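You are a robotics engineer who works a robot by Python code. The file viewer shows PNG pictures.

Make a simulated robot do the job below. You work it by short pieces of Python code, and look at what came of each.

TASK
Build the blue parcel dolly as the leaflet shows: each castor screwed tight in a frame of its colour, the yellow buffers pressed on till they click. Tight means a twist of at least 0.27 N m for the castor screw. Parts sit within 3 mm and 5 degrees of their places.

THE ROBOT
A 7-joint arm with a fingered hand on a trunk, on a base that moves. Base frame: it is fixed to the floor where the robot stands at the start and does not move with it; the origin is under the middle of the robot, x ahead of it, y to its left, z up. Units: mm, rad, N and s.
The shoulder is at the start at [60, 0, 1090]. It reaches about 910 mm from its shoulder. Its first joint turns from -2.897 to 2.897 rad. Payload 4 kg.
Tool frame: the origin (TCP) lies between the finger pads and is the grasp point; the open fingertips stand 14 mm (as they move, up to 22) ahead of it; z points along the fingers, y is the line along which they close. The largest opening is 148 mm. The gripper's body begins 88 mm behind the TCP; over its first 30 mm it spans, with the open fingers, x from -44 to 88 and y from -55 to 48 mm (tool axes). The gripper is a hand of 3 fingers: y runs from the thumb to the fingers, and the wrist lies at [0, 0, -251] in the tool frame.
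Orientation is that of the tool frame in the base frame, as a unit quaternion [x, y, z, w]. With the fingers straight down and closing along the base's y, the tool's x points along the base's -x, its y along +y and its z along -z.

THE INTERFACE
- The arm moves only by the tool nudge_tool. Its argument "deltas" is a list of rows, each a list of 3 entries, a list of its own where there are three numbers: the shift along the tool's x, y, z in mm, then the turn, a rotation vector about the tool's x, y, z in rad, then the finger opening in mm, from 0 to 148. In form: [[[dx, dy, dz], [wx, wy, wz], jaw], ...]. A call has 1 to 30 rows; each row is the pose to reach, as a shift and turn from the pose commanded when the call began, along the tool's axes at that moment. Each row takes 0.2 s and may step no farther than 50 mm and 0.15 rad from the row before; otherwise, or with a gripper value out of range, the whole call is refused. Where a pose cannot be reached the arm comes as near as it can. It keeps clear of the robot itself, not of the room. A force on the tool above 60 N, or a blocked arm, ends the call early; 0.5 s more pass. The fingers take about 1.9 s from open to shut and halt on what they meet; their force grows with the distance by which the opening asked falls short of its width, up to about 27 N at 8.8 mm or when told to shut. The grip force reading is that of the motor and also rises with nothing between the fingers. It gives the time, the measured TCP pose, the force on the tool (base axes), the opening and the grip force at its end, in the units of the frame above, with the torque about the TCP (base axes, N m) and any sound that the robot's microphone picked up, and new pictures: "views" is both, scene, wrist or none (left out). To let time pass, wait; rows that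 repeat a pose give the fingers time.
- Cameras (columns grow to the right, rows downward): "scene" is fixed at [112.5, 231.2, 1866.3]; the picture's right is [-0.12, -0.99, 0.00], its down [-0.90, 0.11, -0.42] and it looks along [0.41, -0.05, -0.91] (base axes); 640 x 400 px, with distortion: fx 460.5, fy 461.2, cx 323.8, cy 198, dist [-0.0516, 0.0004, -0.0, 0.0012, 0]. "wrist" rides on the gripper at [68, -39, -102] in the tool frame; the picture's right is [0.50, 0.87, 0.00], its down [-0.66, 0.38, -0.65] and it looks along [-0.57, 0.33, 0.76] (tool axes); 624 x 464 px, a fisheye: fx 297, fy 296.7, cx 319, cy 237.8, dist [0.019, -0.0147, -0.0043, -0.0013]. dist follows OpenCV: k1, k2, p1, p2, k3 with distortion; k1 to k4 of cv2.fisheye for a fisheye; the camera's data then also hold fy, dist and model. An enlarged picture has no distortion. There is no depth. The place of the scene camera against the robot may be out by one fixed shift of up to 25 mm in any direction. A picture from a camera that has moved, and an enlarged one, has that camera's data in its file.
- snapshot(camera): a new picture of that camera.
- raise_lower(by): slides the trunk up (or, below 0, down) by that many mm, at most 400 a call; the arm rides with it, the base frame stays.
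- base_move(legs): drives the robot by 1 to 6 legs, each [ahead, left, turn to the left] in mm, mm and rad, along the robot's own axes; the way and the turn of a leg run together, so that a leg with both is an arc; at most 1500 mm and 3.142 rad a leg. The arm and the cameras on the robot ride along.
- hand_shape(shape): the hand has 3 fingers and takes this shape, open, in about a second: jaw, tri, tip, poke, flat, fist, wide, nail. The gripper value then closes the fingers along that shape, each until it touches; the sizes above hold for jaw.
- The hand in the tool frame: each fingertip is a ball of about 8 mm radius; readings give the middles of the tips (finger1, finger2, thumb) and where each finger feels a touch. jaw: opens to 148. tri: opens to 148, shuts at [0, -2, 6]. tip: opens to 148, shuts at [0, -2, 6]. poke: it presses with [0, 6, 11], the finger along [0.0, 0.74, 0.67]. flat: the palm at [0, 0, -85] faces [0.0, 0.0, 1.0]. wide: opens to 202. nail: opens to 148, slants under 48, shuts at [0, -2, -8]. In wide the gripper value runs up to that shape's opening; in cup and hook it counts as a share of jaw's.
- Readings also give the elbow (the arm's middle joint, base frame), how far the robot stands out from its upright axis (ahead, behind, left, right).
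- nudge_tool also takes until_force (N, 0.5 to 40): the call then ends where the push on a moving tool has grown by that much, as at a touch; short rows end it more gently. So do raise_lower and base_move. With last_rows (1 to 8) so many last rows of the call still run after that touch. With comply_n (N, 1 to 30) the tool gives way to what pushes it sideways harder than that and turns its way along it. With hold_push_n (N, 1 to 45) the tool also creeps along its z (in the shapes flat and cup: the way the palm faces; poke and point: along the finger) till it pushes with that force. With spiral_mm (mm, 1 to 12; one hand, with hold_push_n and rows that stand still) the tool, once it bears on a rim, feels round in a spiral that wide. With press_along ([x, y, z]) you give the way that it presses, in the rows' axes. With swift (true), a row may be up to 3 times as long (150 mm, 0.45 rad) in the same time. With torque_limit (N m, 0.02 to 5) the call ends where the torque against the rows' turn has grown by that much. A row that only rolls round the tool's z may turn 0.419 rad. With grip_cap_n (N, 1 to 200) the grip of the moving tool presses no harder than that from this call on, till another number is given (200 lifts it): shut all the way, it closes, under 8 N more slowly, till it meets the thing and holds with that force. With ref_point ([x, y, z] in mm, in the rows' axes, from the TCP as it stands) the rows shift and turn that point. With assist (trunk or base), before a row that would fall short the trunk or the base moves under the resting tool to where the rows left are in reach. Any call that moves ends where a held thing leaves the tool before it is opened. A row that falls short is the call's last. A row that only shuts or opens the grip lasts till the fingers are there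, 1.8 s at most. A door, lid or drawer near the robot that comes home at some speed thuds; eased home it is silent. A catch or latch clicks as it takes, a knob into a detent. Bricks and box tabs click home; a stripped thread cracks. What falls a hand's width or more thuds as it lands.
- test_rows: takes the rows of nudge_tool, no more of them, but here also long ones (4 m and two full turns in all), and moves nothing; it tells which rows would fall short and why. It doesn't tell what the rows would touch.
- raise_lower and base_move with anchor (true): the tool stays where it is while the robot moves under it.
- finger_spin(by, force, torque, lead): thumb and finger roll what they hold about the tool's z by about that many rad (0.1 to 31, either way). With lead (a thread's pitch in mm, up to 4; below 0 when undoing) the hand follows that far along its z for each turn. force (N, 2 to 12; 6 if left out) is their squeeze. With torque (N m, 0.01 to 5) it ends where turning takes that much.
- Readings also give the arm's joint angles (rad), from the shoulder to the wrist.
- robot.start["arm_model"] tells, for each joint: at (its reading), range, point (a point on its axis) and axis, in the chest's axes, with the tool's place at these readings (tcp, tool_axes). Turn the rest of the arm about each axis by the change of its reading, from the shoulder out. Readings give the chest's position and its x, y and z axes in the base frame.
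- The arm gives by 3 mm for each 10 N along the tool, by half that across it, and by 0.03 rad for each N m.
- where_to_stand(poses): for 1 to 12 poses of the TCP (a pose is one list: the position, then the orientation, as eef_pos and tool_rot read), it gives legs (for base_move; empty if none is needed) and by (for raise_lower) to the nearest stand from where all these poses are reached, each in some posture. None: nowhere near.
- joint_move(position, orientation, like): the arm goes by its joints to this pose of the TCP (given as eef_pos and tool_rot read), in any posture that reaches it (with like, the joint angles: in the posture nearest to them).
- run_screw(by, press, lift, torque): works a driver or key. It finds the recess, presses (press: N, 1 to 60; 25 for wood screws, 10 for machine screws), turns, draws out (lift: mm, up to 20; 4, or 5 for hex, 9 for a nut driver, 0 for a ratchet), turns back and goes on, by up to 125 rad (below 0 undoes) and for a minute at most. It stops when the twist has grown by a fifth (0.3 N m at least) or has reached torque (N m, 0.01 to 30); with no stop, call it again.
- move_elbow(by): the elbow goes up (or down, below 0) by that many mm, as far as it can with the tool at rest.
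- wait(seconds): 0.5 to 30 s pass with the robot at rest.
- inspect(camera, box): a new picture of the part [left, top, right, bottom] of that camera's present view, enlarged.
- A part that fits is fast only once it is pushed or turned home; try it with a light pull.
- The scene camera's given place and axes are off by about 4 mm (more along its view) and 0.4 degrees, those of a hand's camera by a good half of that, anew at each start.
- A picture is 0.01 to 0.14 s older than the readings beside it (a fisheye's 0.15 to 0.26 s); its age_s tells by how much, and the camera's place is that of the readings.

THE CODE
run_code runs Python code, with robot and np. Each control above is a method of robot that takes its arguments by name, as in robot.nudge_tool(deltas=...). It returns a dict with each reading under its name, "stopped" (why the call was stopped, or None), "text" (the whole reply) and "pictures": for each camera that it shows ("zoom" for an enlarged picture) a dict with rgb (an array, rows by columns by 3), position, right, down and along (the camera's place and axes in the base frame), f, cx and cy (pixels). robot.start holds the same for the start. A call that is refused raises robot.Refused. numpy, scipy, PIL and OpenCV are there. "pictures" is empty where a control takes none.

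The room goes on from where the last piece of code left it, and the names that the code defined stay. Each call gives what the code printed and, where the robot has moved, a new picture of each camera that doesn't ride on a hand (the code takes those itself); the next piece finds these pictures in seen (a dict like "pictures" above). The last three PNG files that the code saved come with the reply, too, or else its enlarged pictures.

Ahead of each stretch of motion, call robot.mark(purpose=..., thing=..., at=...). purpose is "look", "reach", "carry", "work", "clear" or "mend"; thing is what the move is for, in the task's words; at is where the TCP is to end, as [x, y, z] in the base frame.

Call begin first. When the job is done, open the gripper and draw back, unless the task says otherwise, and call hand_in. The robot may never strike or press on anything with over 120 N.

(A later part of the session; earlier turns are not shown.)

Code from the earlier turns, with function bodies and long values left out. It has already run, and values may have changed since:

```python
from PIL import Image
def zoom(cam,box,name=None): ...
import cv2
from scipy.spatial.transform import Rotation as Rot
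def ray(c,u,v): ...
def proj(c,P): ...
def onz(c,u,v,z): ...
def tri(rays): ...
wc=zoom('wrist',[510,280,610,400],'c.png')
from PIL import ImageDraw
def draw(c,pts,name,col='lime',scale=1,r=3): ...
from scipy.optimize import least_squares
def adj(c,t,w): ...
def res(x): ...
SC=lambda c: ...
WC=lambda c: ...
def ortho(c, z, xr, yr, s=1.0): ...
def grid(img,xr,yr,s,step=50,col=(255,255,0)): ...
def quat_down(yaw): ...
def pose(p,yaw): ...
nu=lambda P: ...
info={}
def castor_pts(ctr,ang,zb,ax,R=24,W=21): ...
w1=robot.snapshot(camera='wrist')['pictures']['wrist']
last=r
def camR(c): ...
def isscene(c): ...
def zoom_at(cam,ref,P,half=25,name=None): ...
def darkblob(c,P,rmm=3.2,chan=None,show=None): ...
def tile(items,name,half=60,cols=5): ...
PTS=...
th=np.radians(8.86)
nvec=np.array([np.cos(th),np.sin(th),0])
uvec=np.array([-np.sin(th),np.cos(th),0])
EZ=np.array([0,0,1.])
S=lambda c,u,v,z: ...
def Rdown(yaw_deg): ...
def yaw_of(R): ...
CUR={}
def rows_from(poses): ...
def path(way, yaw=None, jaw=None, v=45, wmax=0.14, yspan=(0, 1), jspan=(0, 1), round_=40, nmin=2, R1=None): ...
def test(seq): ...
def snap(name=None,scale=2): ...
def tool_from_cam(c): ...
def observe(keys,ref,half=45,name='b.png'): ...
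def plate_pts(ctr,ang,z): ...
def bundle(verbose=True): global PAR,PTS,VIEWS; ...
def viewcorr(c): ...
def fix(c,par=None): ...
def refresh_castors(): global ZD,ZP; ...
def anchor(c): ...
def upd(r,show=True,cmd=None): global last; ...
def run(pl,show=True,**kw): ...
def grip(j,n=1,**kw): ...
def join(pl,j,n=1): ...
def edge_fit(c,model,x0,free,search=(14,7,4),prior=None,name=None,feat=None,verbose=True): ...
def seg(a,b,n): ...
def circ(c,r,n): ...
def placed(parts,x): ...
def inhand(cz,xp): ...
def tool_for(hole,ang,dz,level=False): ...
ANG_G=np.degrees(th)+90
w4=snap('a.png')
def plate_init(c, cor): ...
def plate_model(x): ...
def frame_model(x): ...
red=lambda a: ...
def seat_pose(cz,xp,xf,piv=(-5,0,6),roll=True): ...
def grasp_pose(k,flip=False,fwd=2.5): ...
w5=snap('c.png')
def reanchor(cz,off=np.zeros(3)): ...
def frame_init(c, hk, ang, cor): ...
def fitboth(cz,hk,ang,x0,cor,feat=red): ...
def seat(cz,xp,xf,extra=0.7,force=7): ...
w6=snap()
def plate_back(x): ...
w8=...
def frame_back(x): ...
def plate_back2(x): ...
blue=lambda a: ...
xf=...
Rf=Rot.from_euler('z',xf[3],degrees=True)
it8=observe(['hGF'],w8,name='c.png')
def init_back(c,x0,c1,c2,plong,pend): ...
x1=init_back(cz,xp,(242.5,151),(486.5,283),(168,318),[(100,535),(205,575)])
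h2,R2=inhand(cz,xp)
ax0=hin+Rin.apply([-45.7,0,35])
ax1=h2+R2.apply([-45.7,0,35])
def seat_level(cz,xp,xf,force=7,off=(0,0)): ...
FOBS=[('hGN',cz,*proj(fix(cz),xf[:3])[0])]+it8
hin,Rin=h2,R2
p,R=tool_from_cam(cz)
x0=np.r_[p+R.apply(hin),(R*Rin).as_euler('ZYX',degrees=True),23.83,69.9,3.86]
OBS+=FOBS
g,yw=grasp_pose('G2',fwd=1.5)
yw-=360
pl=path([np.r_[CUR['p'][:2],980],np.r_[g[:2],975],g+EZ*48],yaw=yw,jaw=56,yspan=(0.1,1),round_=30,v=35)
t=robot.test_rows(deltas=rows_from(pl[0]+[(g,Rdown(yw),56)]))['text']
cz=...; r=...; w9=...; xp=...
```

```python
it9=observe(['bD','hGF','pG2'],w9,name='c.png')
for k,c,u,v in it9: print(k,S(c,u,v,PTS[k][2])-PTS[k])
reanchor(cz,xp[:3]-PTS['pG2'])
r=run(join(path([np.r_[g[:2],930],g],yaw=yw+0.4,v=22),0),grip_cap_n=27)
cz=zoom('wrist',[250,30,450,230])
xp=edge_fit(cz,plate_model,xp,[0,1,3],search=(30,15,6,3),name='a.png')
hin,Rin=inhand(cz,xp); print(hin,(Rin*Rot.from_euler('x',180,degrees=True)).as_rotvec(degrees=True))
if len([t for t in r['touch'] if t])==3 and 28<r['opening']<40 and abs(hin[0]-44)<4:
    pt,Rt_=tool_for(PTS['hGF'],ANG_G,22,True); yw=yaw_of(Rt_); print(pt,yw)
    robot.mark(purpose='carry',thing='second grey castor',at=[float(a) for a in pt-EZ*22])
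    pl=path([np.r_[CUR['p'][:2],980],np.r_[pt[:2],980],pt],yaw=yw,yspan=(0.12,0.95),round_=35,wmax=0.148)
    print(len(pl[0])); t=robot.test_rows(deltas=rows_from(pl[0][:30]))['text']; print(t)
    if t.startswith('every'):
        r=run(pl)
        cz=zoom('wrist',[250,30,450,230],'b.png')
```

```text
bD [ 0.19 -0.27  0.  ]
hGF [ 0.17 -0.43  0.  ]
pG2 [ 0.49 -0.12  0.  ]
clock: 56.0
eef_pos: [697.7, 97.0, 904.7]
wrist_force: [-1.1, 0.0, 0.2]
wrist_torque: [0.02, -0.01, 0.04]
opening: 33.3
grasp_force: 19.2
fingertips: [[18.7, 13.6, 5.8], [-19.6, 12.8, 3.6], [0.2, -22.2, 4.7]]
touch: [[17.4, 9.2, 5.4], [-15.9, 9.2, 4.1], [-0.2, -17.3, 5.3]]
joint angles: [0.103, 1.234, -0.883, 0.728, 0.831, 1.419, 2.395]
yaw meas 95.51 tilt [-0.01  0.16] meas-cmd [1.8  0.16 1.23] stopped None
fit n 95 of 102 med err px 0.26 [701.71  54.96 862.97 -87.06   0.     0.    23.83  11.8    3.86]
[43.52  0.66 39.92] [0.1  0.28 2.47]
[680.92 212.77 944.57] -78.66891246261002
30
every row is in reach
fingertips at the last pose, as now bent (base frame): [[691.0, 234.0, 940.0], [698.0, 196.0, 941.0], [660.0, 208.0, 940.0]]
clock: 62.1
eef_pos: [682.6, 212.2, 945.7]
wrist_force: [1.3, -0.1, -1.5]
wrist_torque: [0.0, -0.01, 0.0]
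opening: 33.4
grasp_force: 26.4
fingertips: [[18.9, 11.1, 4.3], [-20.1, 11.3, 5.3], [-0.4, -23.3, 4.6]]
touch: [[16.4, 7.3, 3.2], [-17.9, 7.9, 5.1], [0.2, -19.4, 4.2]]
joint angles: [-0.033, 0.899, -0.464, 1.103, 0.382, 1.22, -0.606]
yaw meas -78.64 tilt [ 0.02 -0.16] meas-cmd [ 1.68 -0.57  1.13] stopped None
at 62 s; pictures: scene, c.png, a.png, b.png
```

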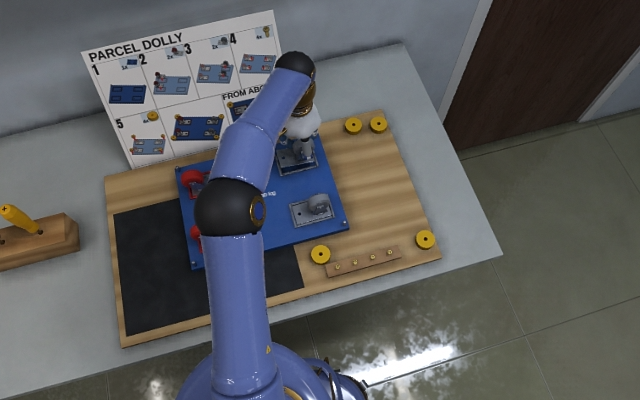

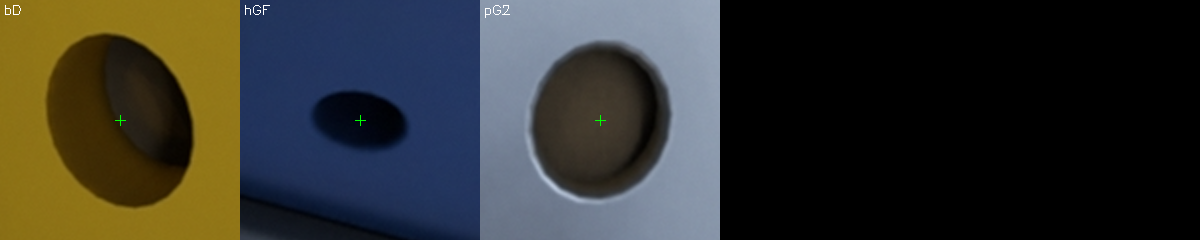

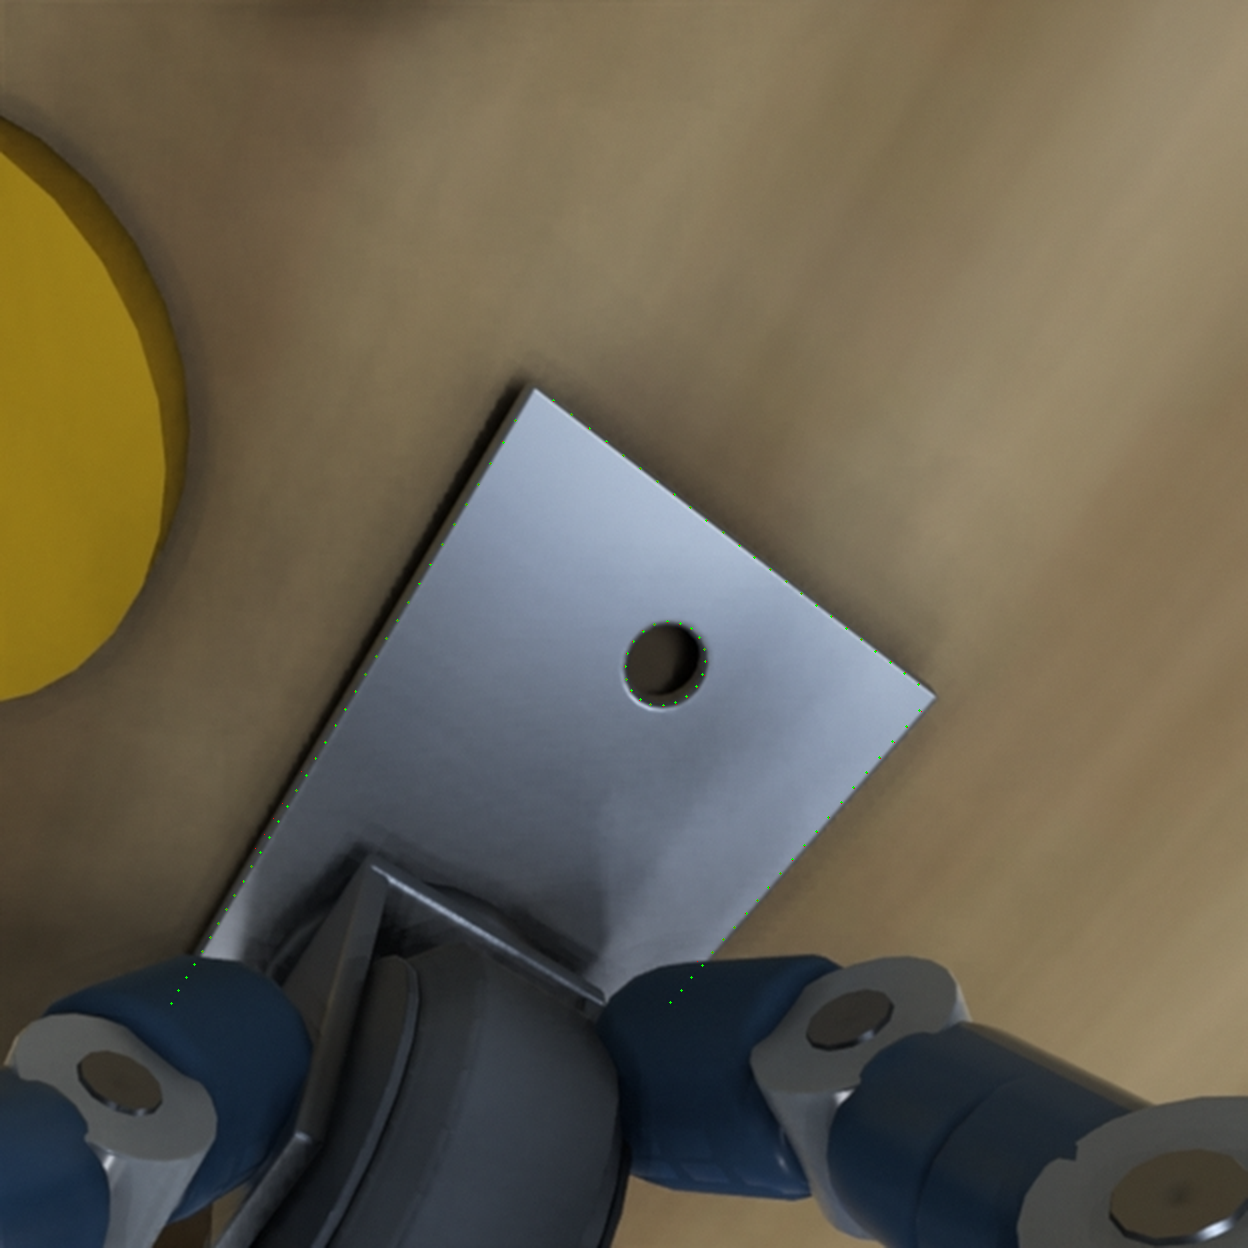

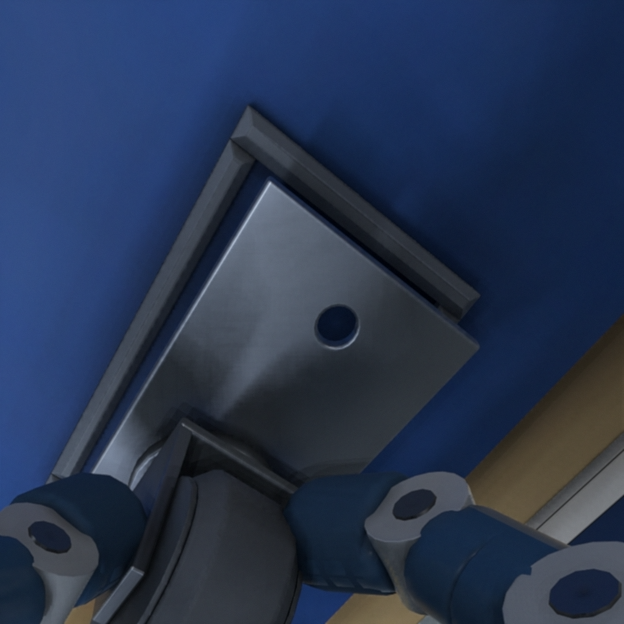

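```python
def plate_model_g(x):
    w,e,r=x[6:9]
    return placed([seg((e,-w,0),(e,w,0),24),seg((e,w,0),(-54,w,0),36),seg((e,-w,0),(-23,-w,0),22),circ((0,0,0),r,20)],x)
def frame_model2(x):
    w,e,z=x[6:9]
    return placed([seg((e,-w,z),(e,w,z),30),seg((e,w,z),(-68,w,z),40),seg((e,-w,z),(11,-w,z),10)],x)
x0=plate_init(cz,[(270,180),(480,347),(337,326),(92,472),(364,471),1])
xp=edge_fit(cz,plate_model_g,[*x0,23.83,11.8,3.86],[0,1,2,3,4,5],search=(5,4,3),name='a.png')
h=frame_init(cz,'hGF',ANG_G,[(248,104),(480,295)])
xf=edge_fit(cz,frame_model2,[*h,ANG_G,0,0,30.7,18.5,2.5],[0,1,2,3],search=(5,3),name='b.png',feat=blue,prior=[1,1,.5,.3,1,1,.3,1,1])
Rf=Rot.from_euler('z',xf[3],degrees=True)
print('frame vs map',xf[:3]-PTS['hGF'])
print('plate hole rel frame hole',Rf.inv().apply(xp[:3]-xf[:3])-[0,0,3],'yaw',round(xp[3]-xf[3],2),'pitch,roll',xp[4:6])
```

```text
fit n 102 of 102 med err px 0.25 [672.75 257.55 910.84  98.86  -7.88  -1.46  23.83  11.8    3.86]
fit n 80 of 80 med err px 0.04 [673.55 256.33 878.69  98.95   0.     0.    30.7   18.5    2.5 ]
frame vs map [ 0.53  0.76 -0.96]
plate hole rel frame hole [ 1.33  0.59 29.14] yaw -0.09 pitch,roll [-7.88 -1.46]
at 62 s; pictures: a.png, b.png
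```

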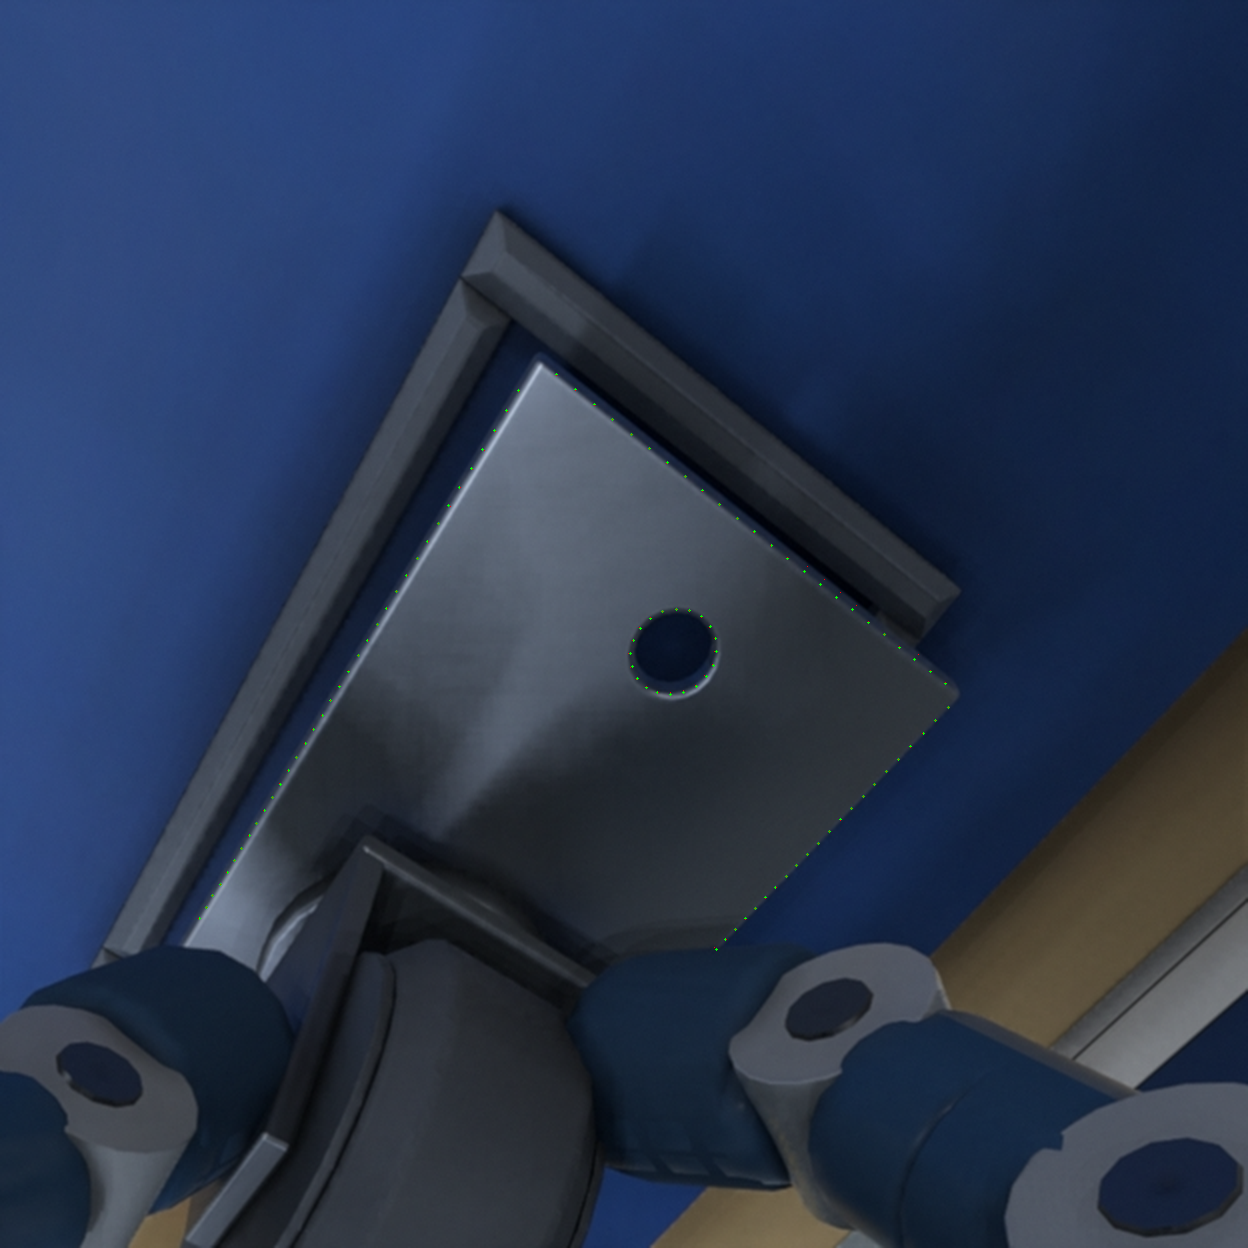

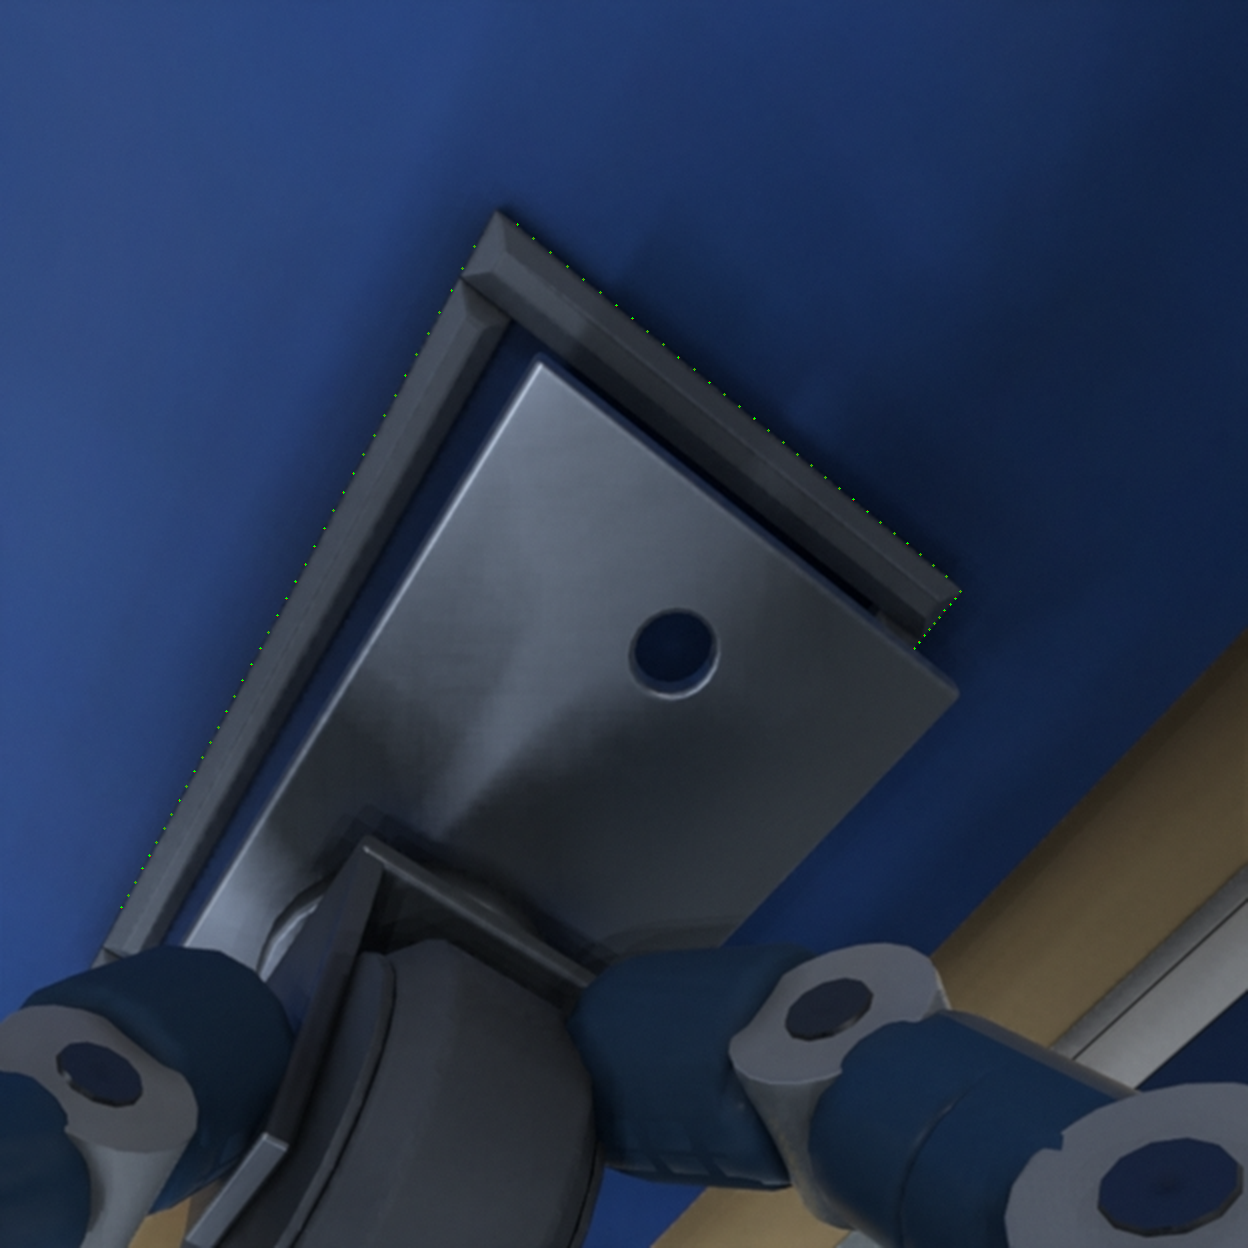

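```python
FOBS=[('hGF',cz,*proj(fix(cz),xf[:3])[0])]+it9
hin,Rin=inhand(cz,xp)
r=seat_level(cz,xp,xf)
cz=zoom('wrist',[250,30,450,230],'c.png')
p,R=tool_from_cam(cz)
x0=np.r_[p+R.apply(hin),(R*Rin).as_euler('ZYX',degrees=True),23.83,11.8,3.86]
xp=edge_fit(cz,plate_model_g,x0,[0,1,2,3,4,5],search=(8,5,3),name='a.png',prior=[2,2,2,2,3,3,1,1,1])
```

```text
shift [  1.07   3.92 -24.29] turn [-8.01  0.22  0.19]
clock: 65.0
eef_pos: [683.8, 216.0, 922.3]
wrist_force: [0.0, -0.5, 1.3]
wrist_torque: [-0.03, -0.06, 0.01]
opening: 34.8
grasp_force: 27.0
fingertips: [[19.8, 10.6, 4.9], [-20.0, 10.6, 5.1], [-0.4, -24.9, 5.4]]
touch: [[16.0, 6.7, 3.8], [-17.8, 6.7, 5.5], [-0.4, -19.2, 5.0]]
joint angles: [-0.136, 0.923, -0.518, 1.166, 0.3, 1.112, -0.522]
stopped in row 11: the force on the tool changed by as much as was asked; the commanded pose now lies on the row's line, as far along as the tool got
yaw meas -78.73 tilt [-0.09 -8.05] meas-cmd [ 1.81 -0.69  6.02] stopped stopped in row 11: the force on the tool changed by as much as was asked; the commanded pose now lies on the row's line, as far along as the tool got
fit n 102 of 102 med err px 0.12 [673.59 255.99 882.38  98.63   0.06   0.09  23.83  11.8    3.86]
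at 65 s; pictures: scene, c.png, a.png
```

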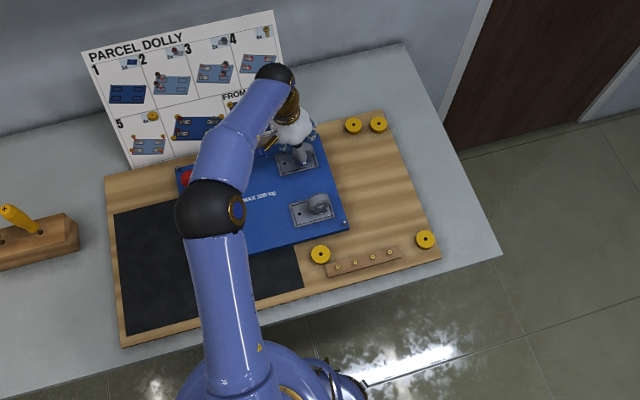

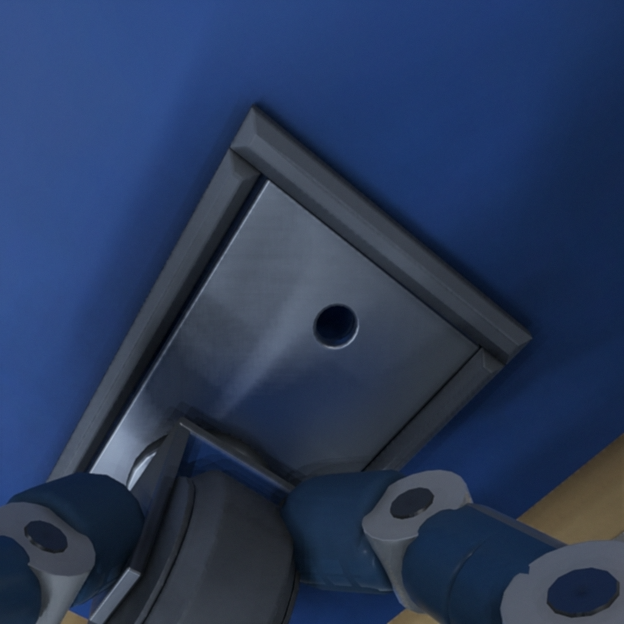

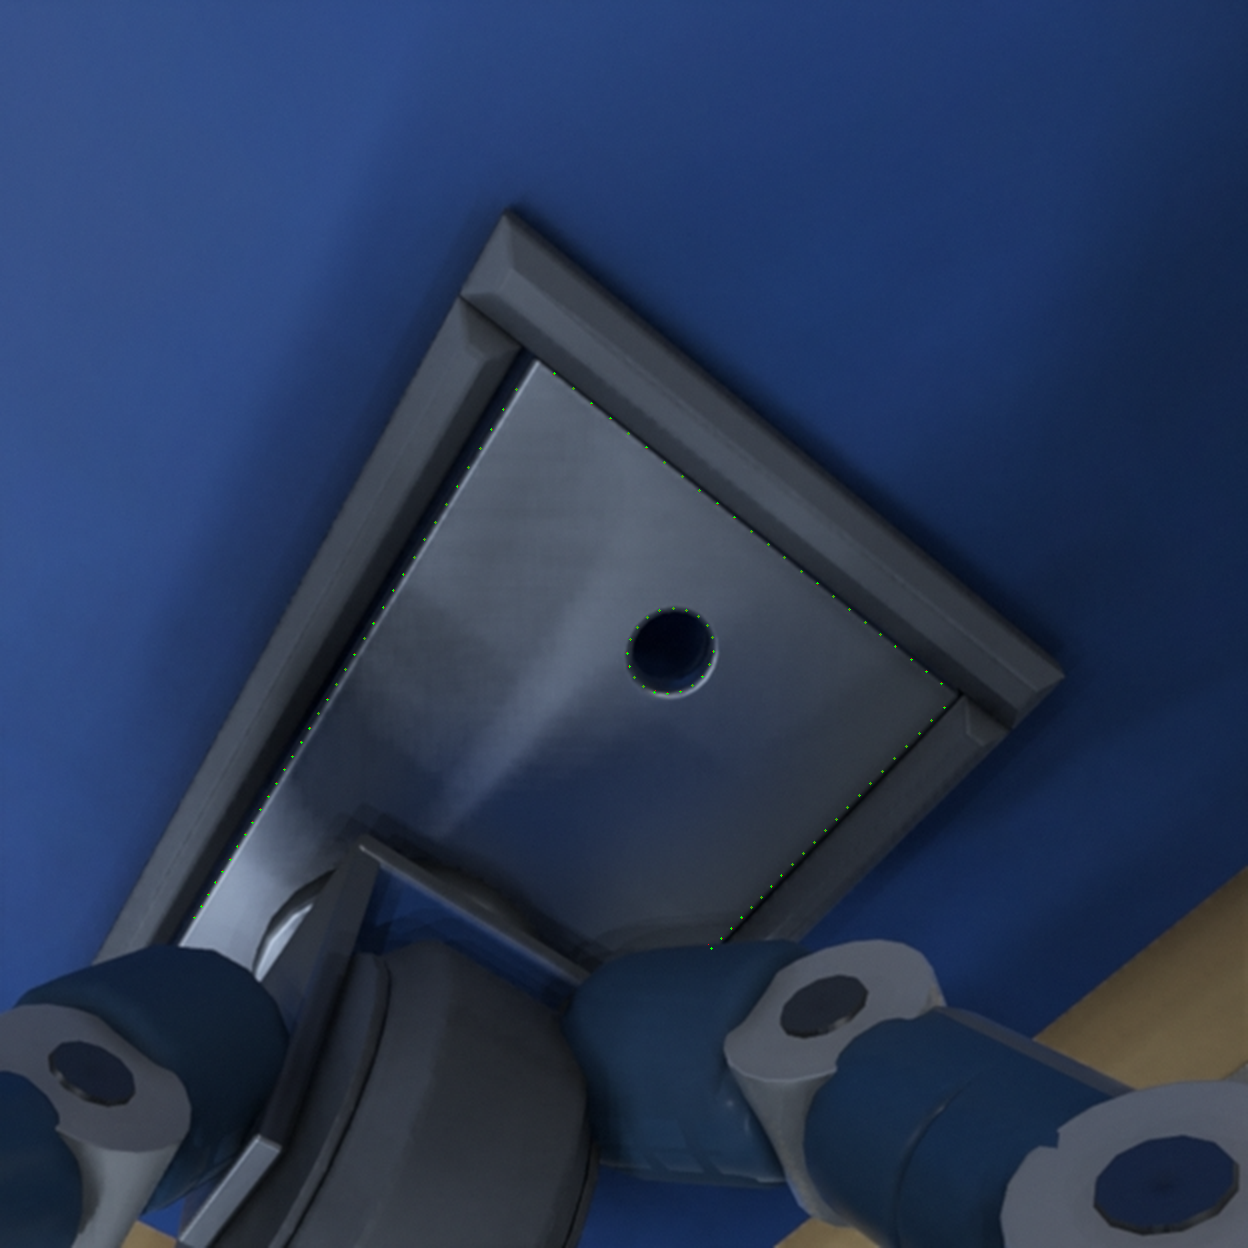

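```python
OBS+=FOBS; bundle(False)
def rectify(c,P,half_mm,px=600,up=EZ):
    # virtual pinhole view of stored picture c, looking at P
    cc=fix(c); o=np.array(cc['position']); a=np.array(P,float)-o; d=np.linalg.norm(a); a/=d
    r_=np.cross(a,up); r_/=np.linalg.norm(r_); dn=np.cross(a,r_); f=px/2*d/half_mm
    v=dict(position=o,right=r_,down=dn,along=a,f=f,cx=px/2-.5,cy=px/2-.5)
    yy,xx=np.mgrid[:px,:px]; Q=o+d*(a+((xx-v['cx'])/f)[...,None]*r_+((yy-v['cy'])/f)[...,None]*dn)
    uv=proj(cc,Q.reshape(-1,3)).reshape(px,px,2).astype(np.float32)
    v['rgb']=cv2.remap(c['rgb'],uv[...,0],uv[...,1],cv2.INTER_CUBIC); return v
Pd=[535,860,1000]
vs=[rectify(c,Pd,170) for c in (wc,w1,w4,w5)]
Image.fromarray(np.vstack([np.hstack([vs[0]['rgb'],vs[1]['rgb']]),np.hstack([vs[2]['rgb'],vs[3]['rgb']])])).save('a.png')
sd2=zoom('scene',[0,190,64,260],'b.png')
```

```text
scene [ 13.36  -2.51 -17.27] [-0.05 -0.34 -0.35] wrist [-1.57 -1.18 -1.23] [ 0.03  0.08 -0.13] cost 16.6
at 65 s; pictures: a.png, b.png
```

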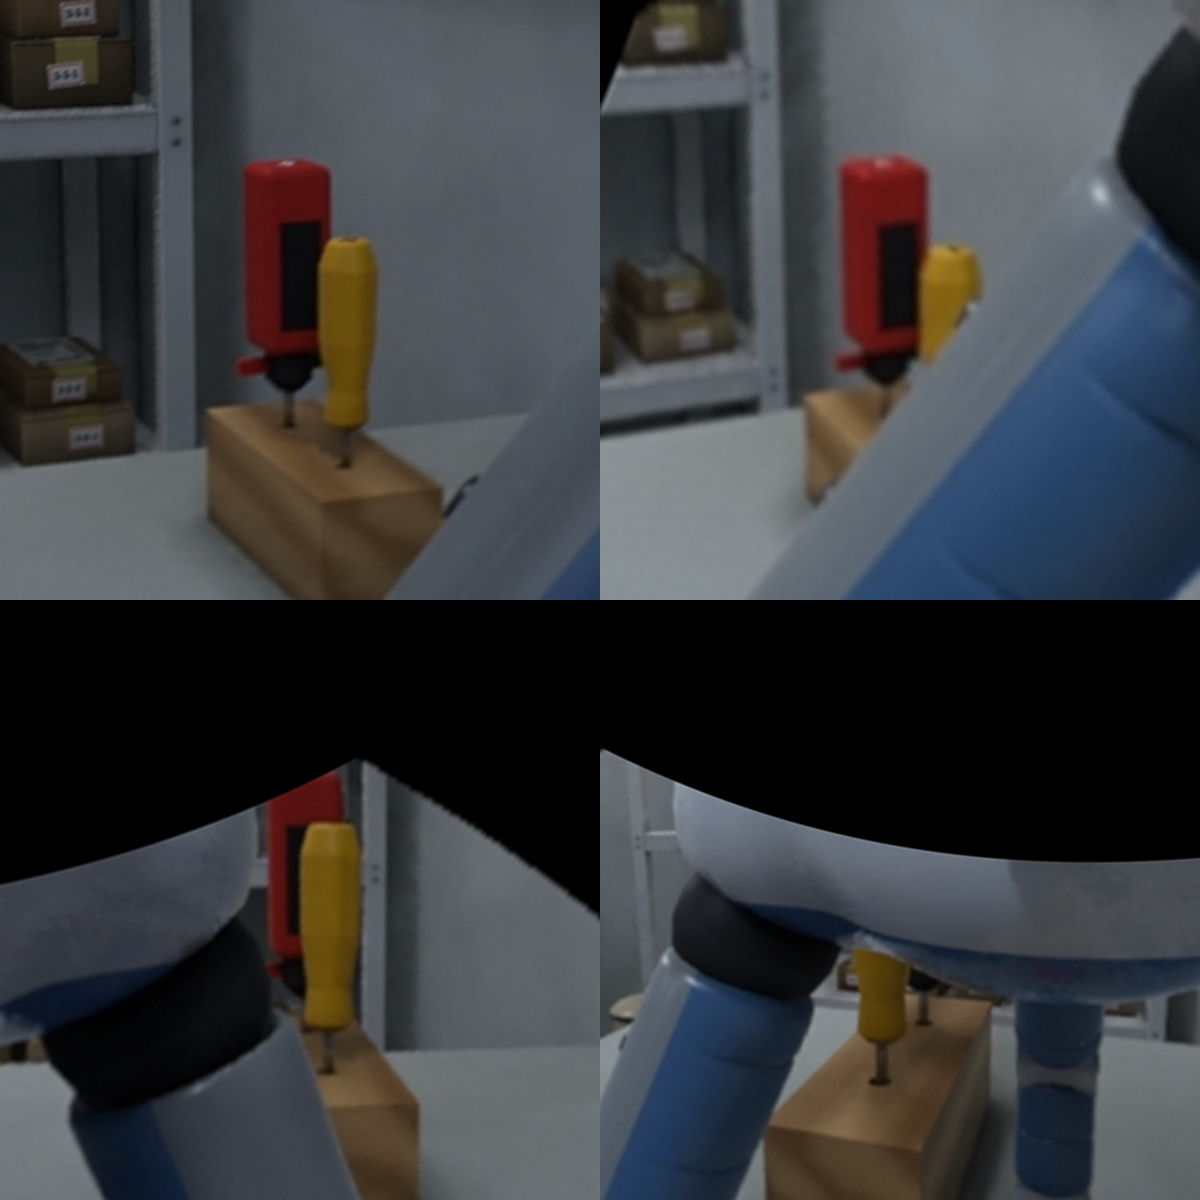

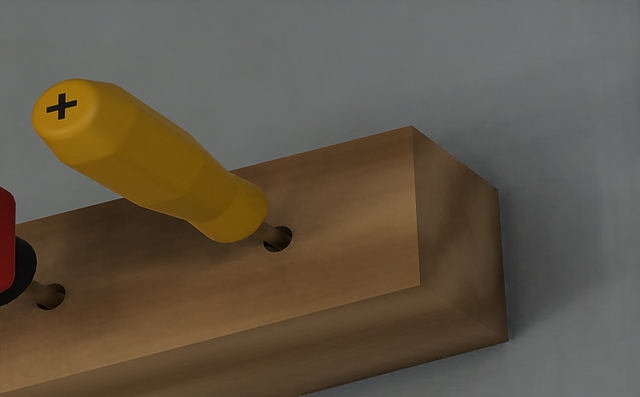

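```python
v0,v1,v4,v5=vs
print('red hole',*tri([ray(v0,289.5,426),ray(v5,923-600,1022-600),ray(fix(sd2),51,296)]))
print('yel hole',*tri([ray(v0,345,464),ray(v5,880-600,1081-600),ray(v4,327,1071-600),ray(fix(sd2),277,238.5)]))
print('yel top',*tri([ray(v0,349,240),ray(v1,952-600,248),ray(fix(sd2),62,105)]))
print('red top',*tri([ray(v0,287,163),ray(v1,883-600,162)]))
Hr=tri([ray(v0,289.5,426),ray(v5,923-600,1022-600),ray(fix(sd2),51,296)])[0]
def on_axis(v,u_,v_,P0):
    o,d=ray(v,u_,v_); t=((P0-o)[:2]@d[:2])/(d[:2]@d[:2]); return o+t*d
for nm,uv in [('top',(287,163)),('body bottom',(289,350)),('nose',(289,391)),('bar end',(241,368)),('left',(245,250)),('right',(330,200))]:
    P=on_axis(v0,*uv,Hr); print(nm,P,nu(P)-nu(Hr))
print('block top corners',[nu(S(sd2,*p,Hr[2])) for p in [(412,126),(420,284)]], nu(Hr))
```

```text
red hole [535.6  890.73 916.7 ] [0.22, 0.92, 0.86]
yel hole [550.05 807.09 916.85] [1.11, 0.18, 1.39, 1.45]
yel top [ 551.08  808.94 1043.06] [0.46, 0.29, 0.19]
red top [ 533.36  890.11 1073.4 ] [0.66, 0.66]
top [ 534.16  891.02 1073.53] [ -1.38   0.51 156.83]
body bottom [535.16 890.82 963.02] [-0.42  0.16 46.32]
nose [535.13 890.82 938.15] [-0.45  0.17 21.46]
bar end [507.4  895.71 952.36] [-27.1    9.27  35.67]
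left [ 510.14  895.29 1022.84] [-24.45   8.43 106.15]
right [ 558.3  885.6 1052.1] [ 21.64  -8.56 135.4 ]
block top corners [array([701.01, 659.42, 916.7 ]), array([631.64, 659.09, 916.7 ])] [666.4  797.61 916.7 ]
at 65 s; pictures: none, as the robot has not moved
```

```python
Pd=[200,333,860]
vd=[rectify(c,Pd,260) for c in (w1,w4,w8,w6)]
out=[]
for v in vd:
    im=Image.fromarray(v['rgb']); d=ImageDraw.Draw(im)
    for z,col in ((846,'yellow'),(900,'cyan')):
        t=np.linspace(-1.6,1.6,60); P=np.c_[103+178*np.cos(t),333+178*np.sin(t),z+0*t]
        for u_,v_ in proj(v,P): d.ellipse([u_-1,v_-1,u_+1,v_+1],fill=col)
    for u_,v_ in proj(v,[nvec*358+uvec*a+EZ*846 for a in range(0,700,15)]): d.ellipse([u_-1,v_-1,u_+1,v_+1],fill='red')
    out.append(np.array(im))
Image.fromarray(np.vstack([np.hstack(out[:2]),np.hstack(out[2:])])).save('a.png')
print(last['text'])
```

```text
clock: 65.0
eef_pos: [683.8, 216.0, 922.3]
tool_rot: [0.632, 0.772, -0.055, 0.044]
wrist_force: [0.0, -0.5, 1.3]
wrist_torque: [-0.03, -0.06, 0.01]
opening: 34.8
grasp_force: 27.0
shape: jaw
fingertips: [[19.8, 10.6, 4.9], [-20.0, 10.6, 5.1], [-0.4, -24.9, 5.4]]
touch: [[16.0, 6.7, 3.8], [-17.8, 6.7, 5.5], [-0.4, -19.2, 5.0]]
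joint angles: [-0.136, 0.923, -0.518, 1.166, 0.3, 1.112, -0.522]
elbow: [389.0, 351.5, 1270.8]
joints allow a turn about the tool's z of: [3.84, -2.967]
trunk travel left (down, up): [-526.0, 64.0]
robot x, y, heading: [44.8, 330.9, -0.003]
stands out: [691.0, 309.0, 327.0, 309.0]
chest position: [43.5, 332.4, 1091.5]
chest axes: [[1.0, -0.0016, -0.0001], [0.0016, 1.0, 0.0], [0.0001, 0.0, 1.0]]
stopped in row 11: the force on the tool changed by as much as was asked; the commanded pose now lies on the row's line, as far along as the tool got
at 65 s; pictures: a.png
```

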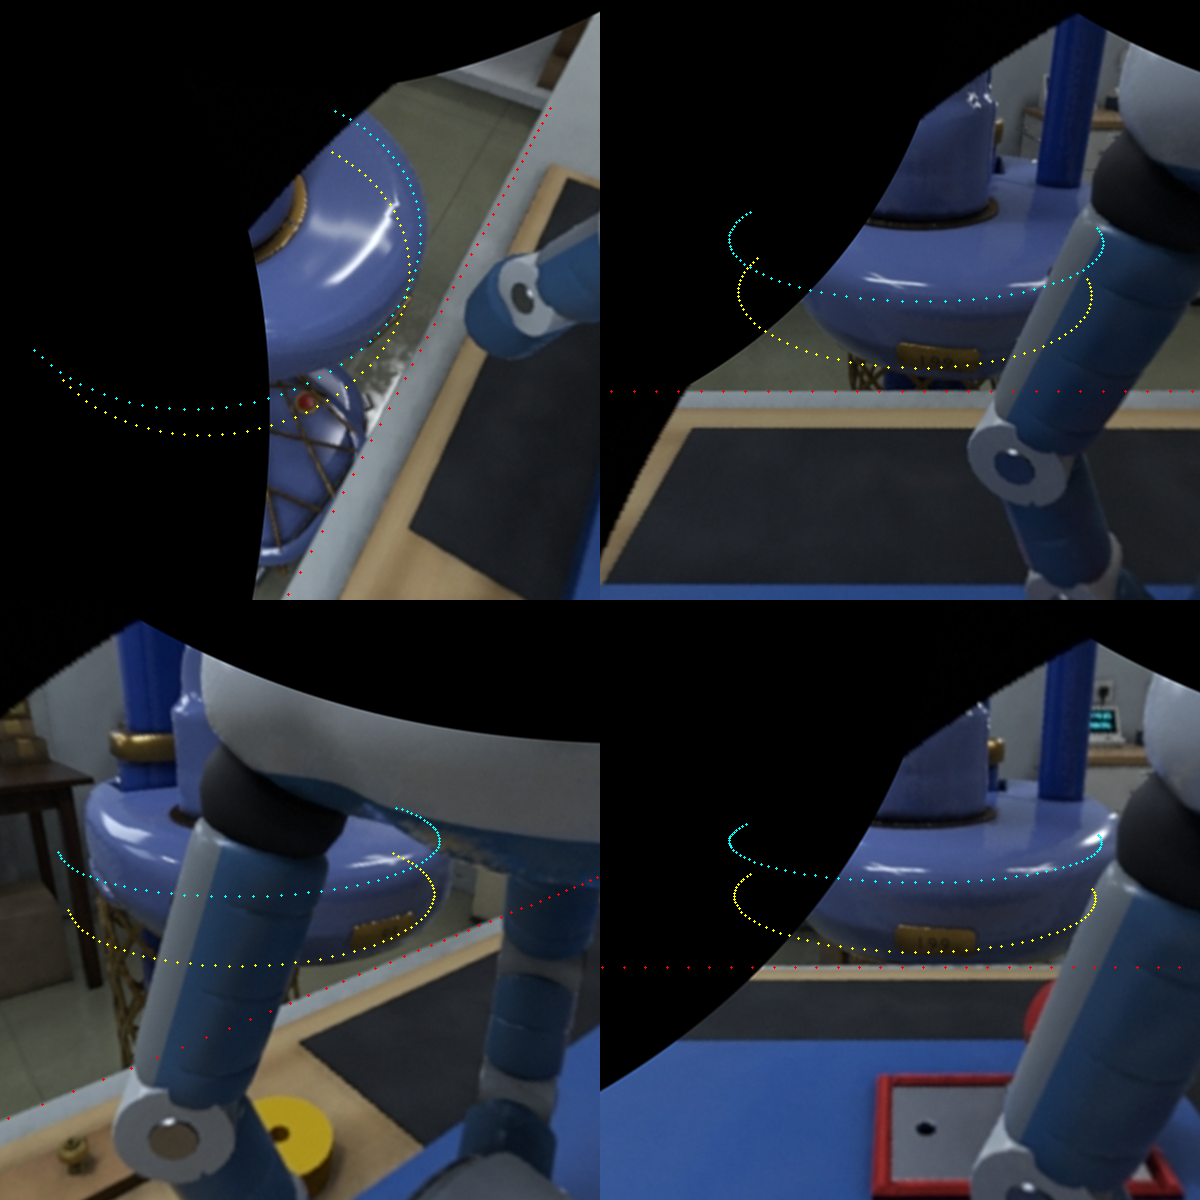

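```python
robot.mark(purpose='clear',thing='second grey castor',at=[float(a) for a in CUR['p']+EZ*62])
r=grip(56,show=False); print(r['opening'],r['wrist_force'])
r=robot.raise_lower(by=62); CUR['p']=CUR['p']+EZ*62; print(r['eef_pos'],r['trunk travel left (down, up)'],r['stopped'])
DRV=np.array([535.0,890.6,1073.5])
tgt=nvec*118+uvec*469; here=np.array([43.5,332.5,0])
leg=tgt-here; print(leg)
robot.mark(purpose='reach',thing='power driver',at=[535,890,1000])
r=robot.base_move(legs=[[float(leg[0]),float(leg[1]),0]])
Rk=CUR['R']; upd(r); print(r['robot x, y, heading'],r['chest position'])
print(zoom('scene',[165,125,355,275],'b.png')['f'])
```

```text
56.8 [0.2, 0.4, 0.3]
[682.7, 216.3, 982.2] [-588.0, 2.0] None
[  0.86 149.08   0.  ]
clock: 69.0
eef_pos: [684.5, 361.1, 983.8]
wrist_force: [0.5, 0.2, 1.2]
wrist_torque: [0.04, 0.0, -0.03]
opening: 56.5
grasp_force: 0.0
fingertips: [[31.2, 17.9, 6.9], [-31.5, 17.7, 6.0], [-0.6, -35.6, 6.4]]
joint angles: [-0.134, 0.923, -0.518, 1.166, 0.3, 1.112, -0.522]
yaw meas -78.72 tilt [-0.02 -7.96] meas-cmd None stopped None
[43.2, 477.9, 0.002] [43.9, 477.5, 1152.5]
1209.7
at 69 s; pictures: scene, b.png
```

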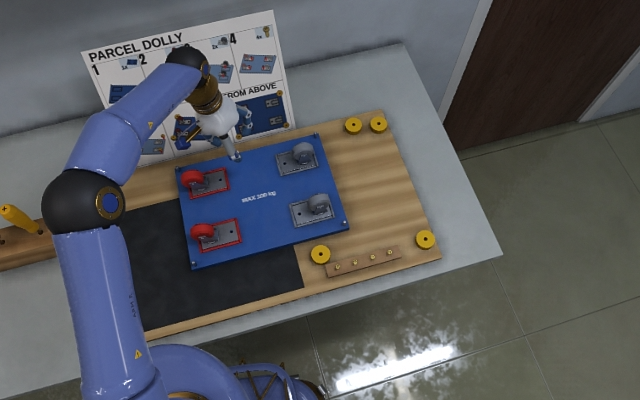

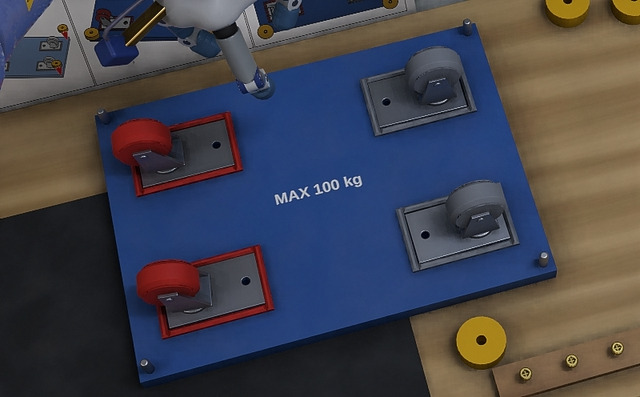

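```python
YD=np.degrees(th)-90
L=DRV-80*nvec+8*uvec; L[2]=1112
pl=path([[545,600,1112],L],yaw=YD,jaw=70,round_=140,v=48)
t=robot.test_rows(deltas=rows_from(pl[0]+[(np.r_[DRV[:2],1105],Rdown(YD),70),(np.r_[DRV[:2],995],Rdown(YD),70)]))['text']; print(len(pl[0]),t)
if t.startswith('every'):
    r=run(pl)
    w10=snap('a.png')
    dz1=zoom_at('wrist',w10,[*DRV[:2],1010],half=90,name='b.png')
    dz2=zoom_at('wrist',w10,[*(DRV-15*nvec)[:2],950],half=35,name='c.png')
```

```text
16 every row is in reach
fingertips at the last pose, as now bent (base frame): [[548.0, 925.0, 988.0], [558.0, 864.0, 988.0], [500.0, 886.0, 988.0]]
clock: 72.7
eef_pos: [454.9, 889.7, 1110.9]
wrist_force: [0.1, 0.2, -0.5]
wrist_torque: [0.0, 0.01, -0.01]
opening: 69.5
grasp_force: 0.0
fingertips: [[37.1, 21.1, 6.1], [-37.4, 20.9, 6.0], [0.0, -43.5, 6.3]]
joint angles: [-1.119, 0.625, -0.422, 1.243, 0.246, 1.325, 0.555]
yaw meas -81.24 tilt [ 0.26 -0.22] meas-cmd [ 0.18  3.52 -1.1 ] stopped None
at 73 s; pictures: scene, a.png, b.png, c.png
```

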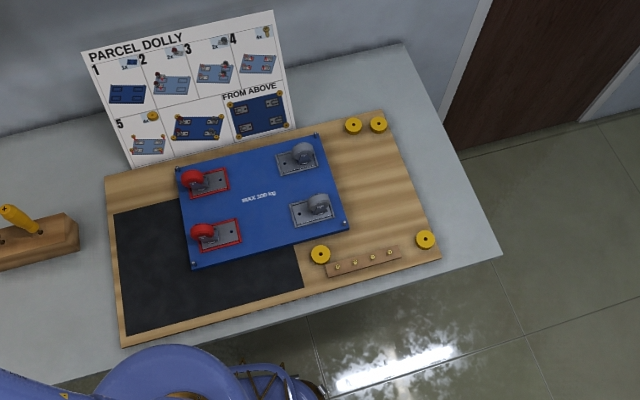

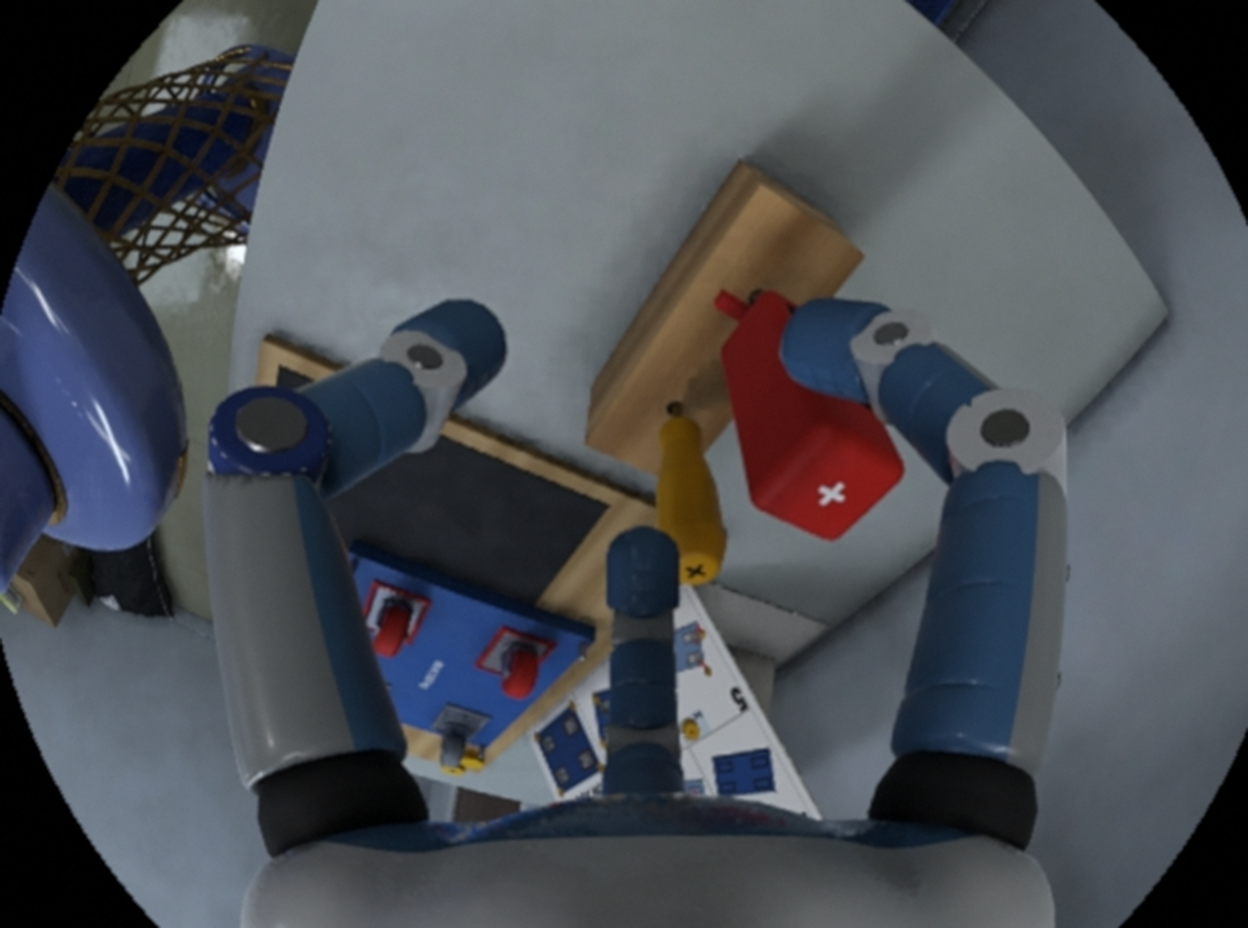

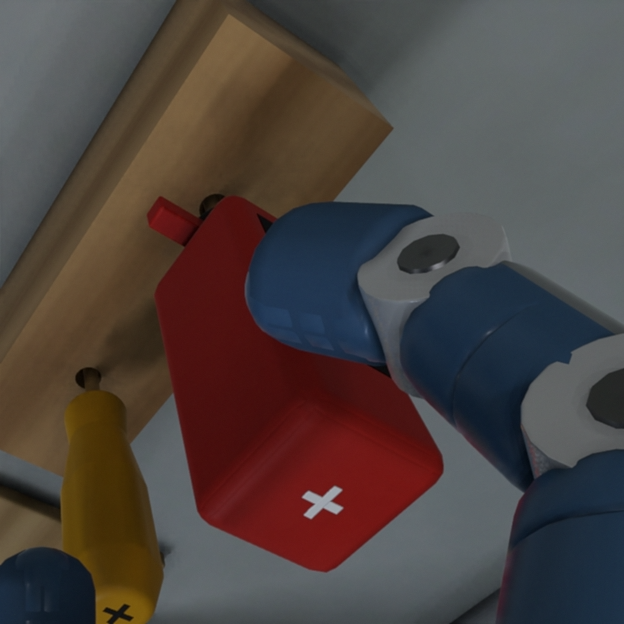

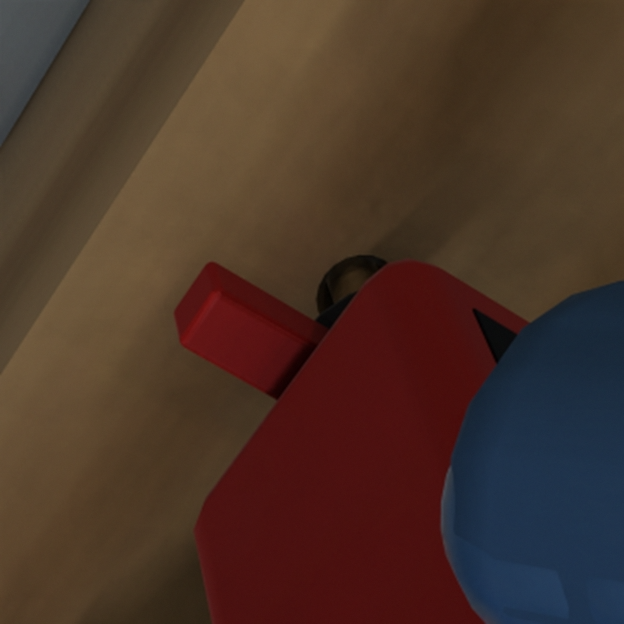

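```python
P,e=tri([ray(fix(dz1),322,502),ray(v0,287,163),ray(v1,883-600,162)]); print('top',P,e)
print('hole',S(dz2,354,292,916.8),'yel hole',S(dz1,88,378,916.8),'yel top',S(dz1,117,614,1043))
top=S(dz1,322,502,1073.5); print(top)
for uv in [(302,497),(343,507),(337,488),(306,517)]: print(nu(S(dz1,*uv,1073.5))-nu(top))
def rbox(c,ang,a,b,rho,z):
    ex=np.array([np.cos(ang),np.sin(ang),0]); ey=np.array([-ex[1],ex[0],0]); P=[]
    for k,(sx,sy) in enumerate([(1,1),(-1,1),(-1,-1),(1,-1)]):
        for t in np.linspace(k*np.pi/2,(k+1)*np.pi/2,5): P.append(np.r_[c[:2],z]+ex*(sx*(a-rho)+rho*np.cos(t))+ey*(sy*(b-rho)+rho*np.sin(t)))
    P=np.array(P); Q=[P[i]+(P[(i+1)%20]-P[i])*t for i in range(4,20,5) for t in np.linspace(0,1,8)]
    return np.r_[P,Q]
draw(fix(dz1),np.r_[rbox(top,th,19,19,4,1069),rbox(top,th,19,19,4,967)],'a.png',scale=2,r=2)
p,R=tool_from_cam(w10)
for nm,(u,v) in {'thumb knuckle':(271/2,426/2),'thumb distal':(424/2,357/2)}.items():
    o,d=ray(fix(w10),u,v); o=R.inv().apply(o-p); d=R.inv().apply(d); print(nm,o+d*(9-o[0])/d[0])
print('bar end',[nu(S(dz2,*uv,957))-nu(top) for uv in [(220,290),(181,343)]])
```

```text
top [ 533.53  889.54 1073.78] [0.8, 0.33, 1.05]
hole [536.04 888.98 916.8 ] yel hole [550.17 804.75 916.8 ] yel top [ 552.46  806.48 1043.  ]
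[ 534.9   889.15 1073.5 ]
[-4.86 -1.08  0.  ]
[5.1 1.2 0. ]
[-0.06  4.79  0.  ]
[ 0.09 -5.28  0.  ]
thumb knuckle [  9.   -63.88 -44.68]
thumb distal [  9.   -49.48 -15.19]
bar end [array([ -28.84,    3.  , -116.5 ]), array([ -28.99,   -4.53, -116.5 ])]
at 73 s; pictures: a.png
```

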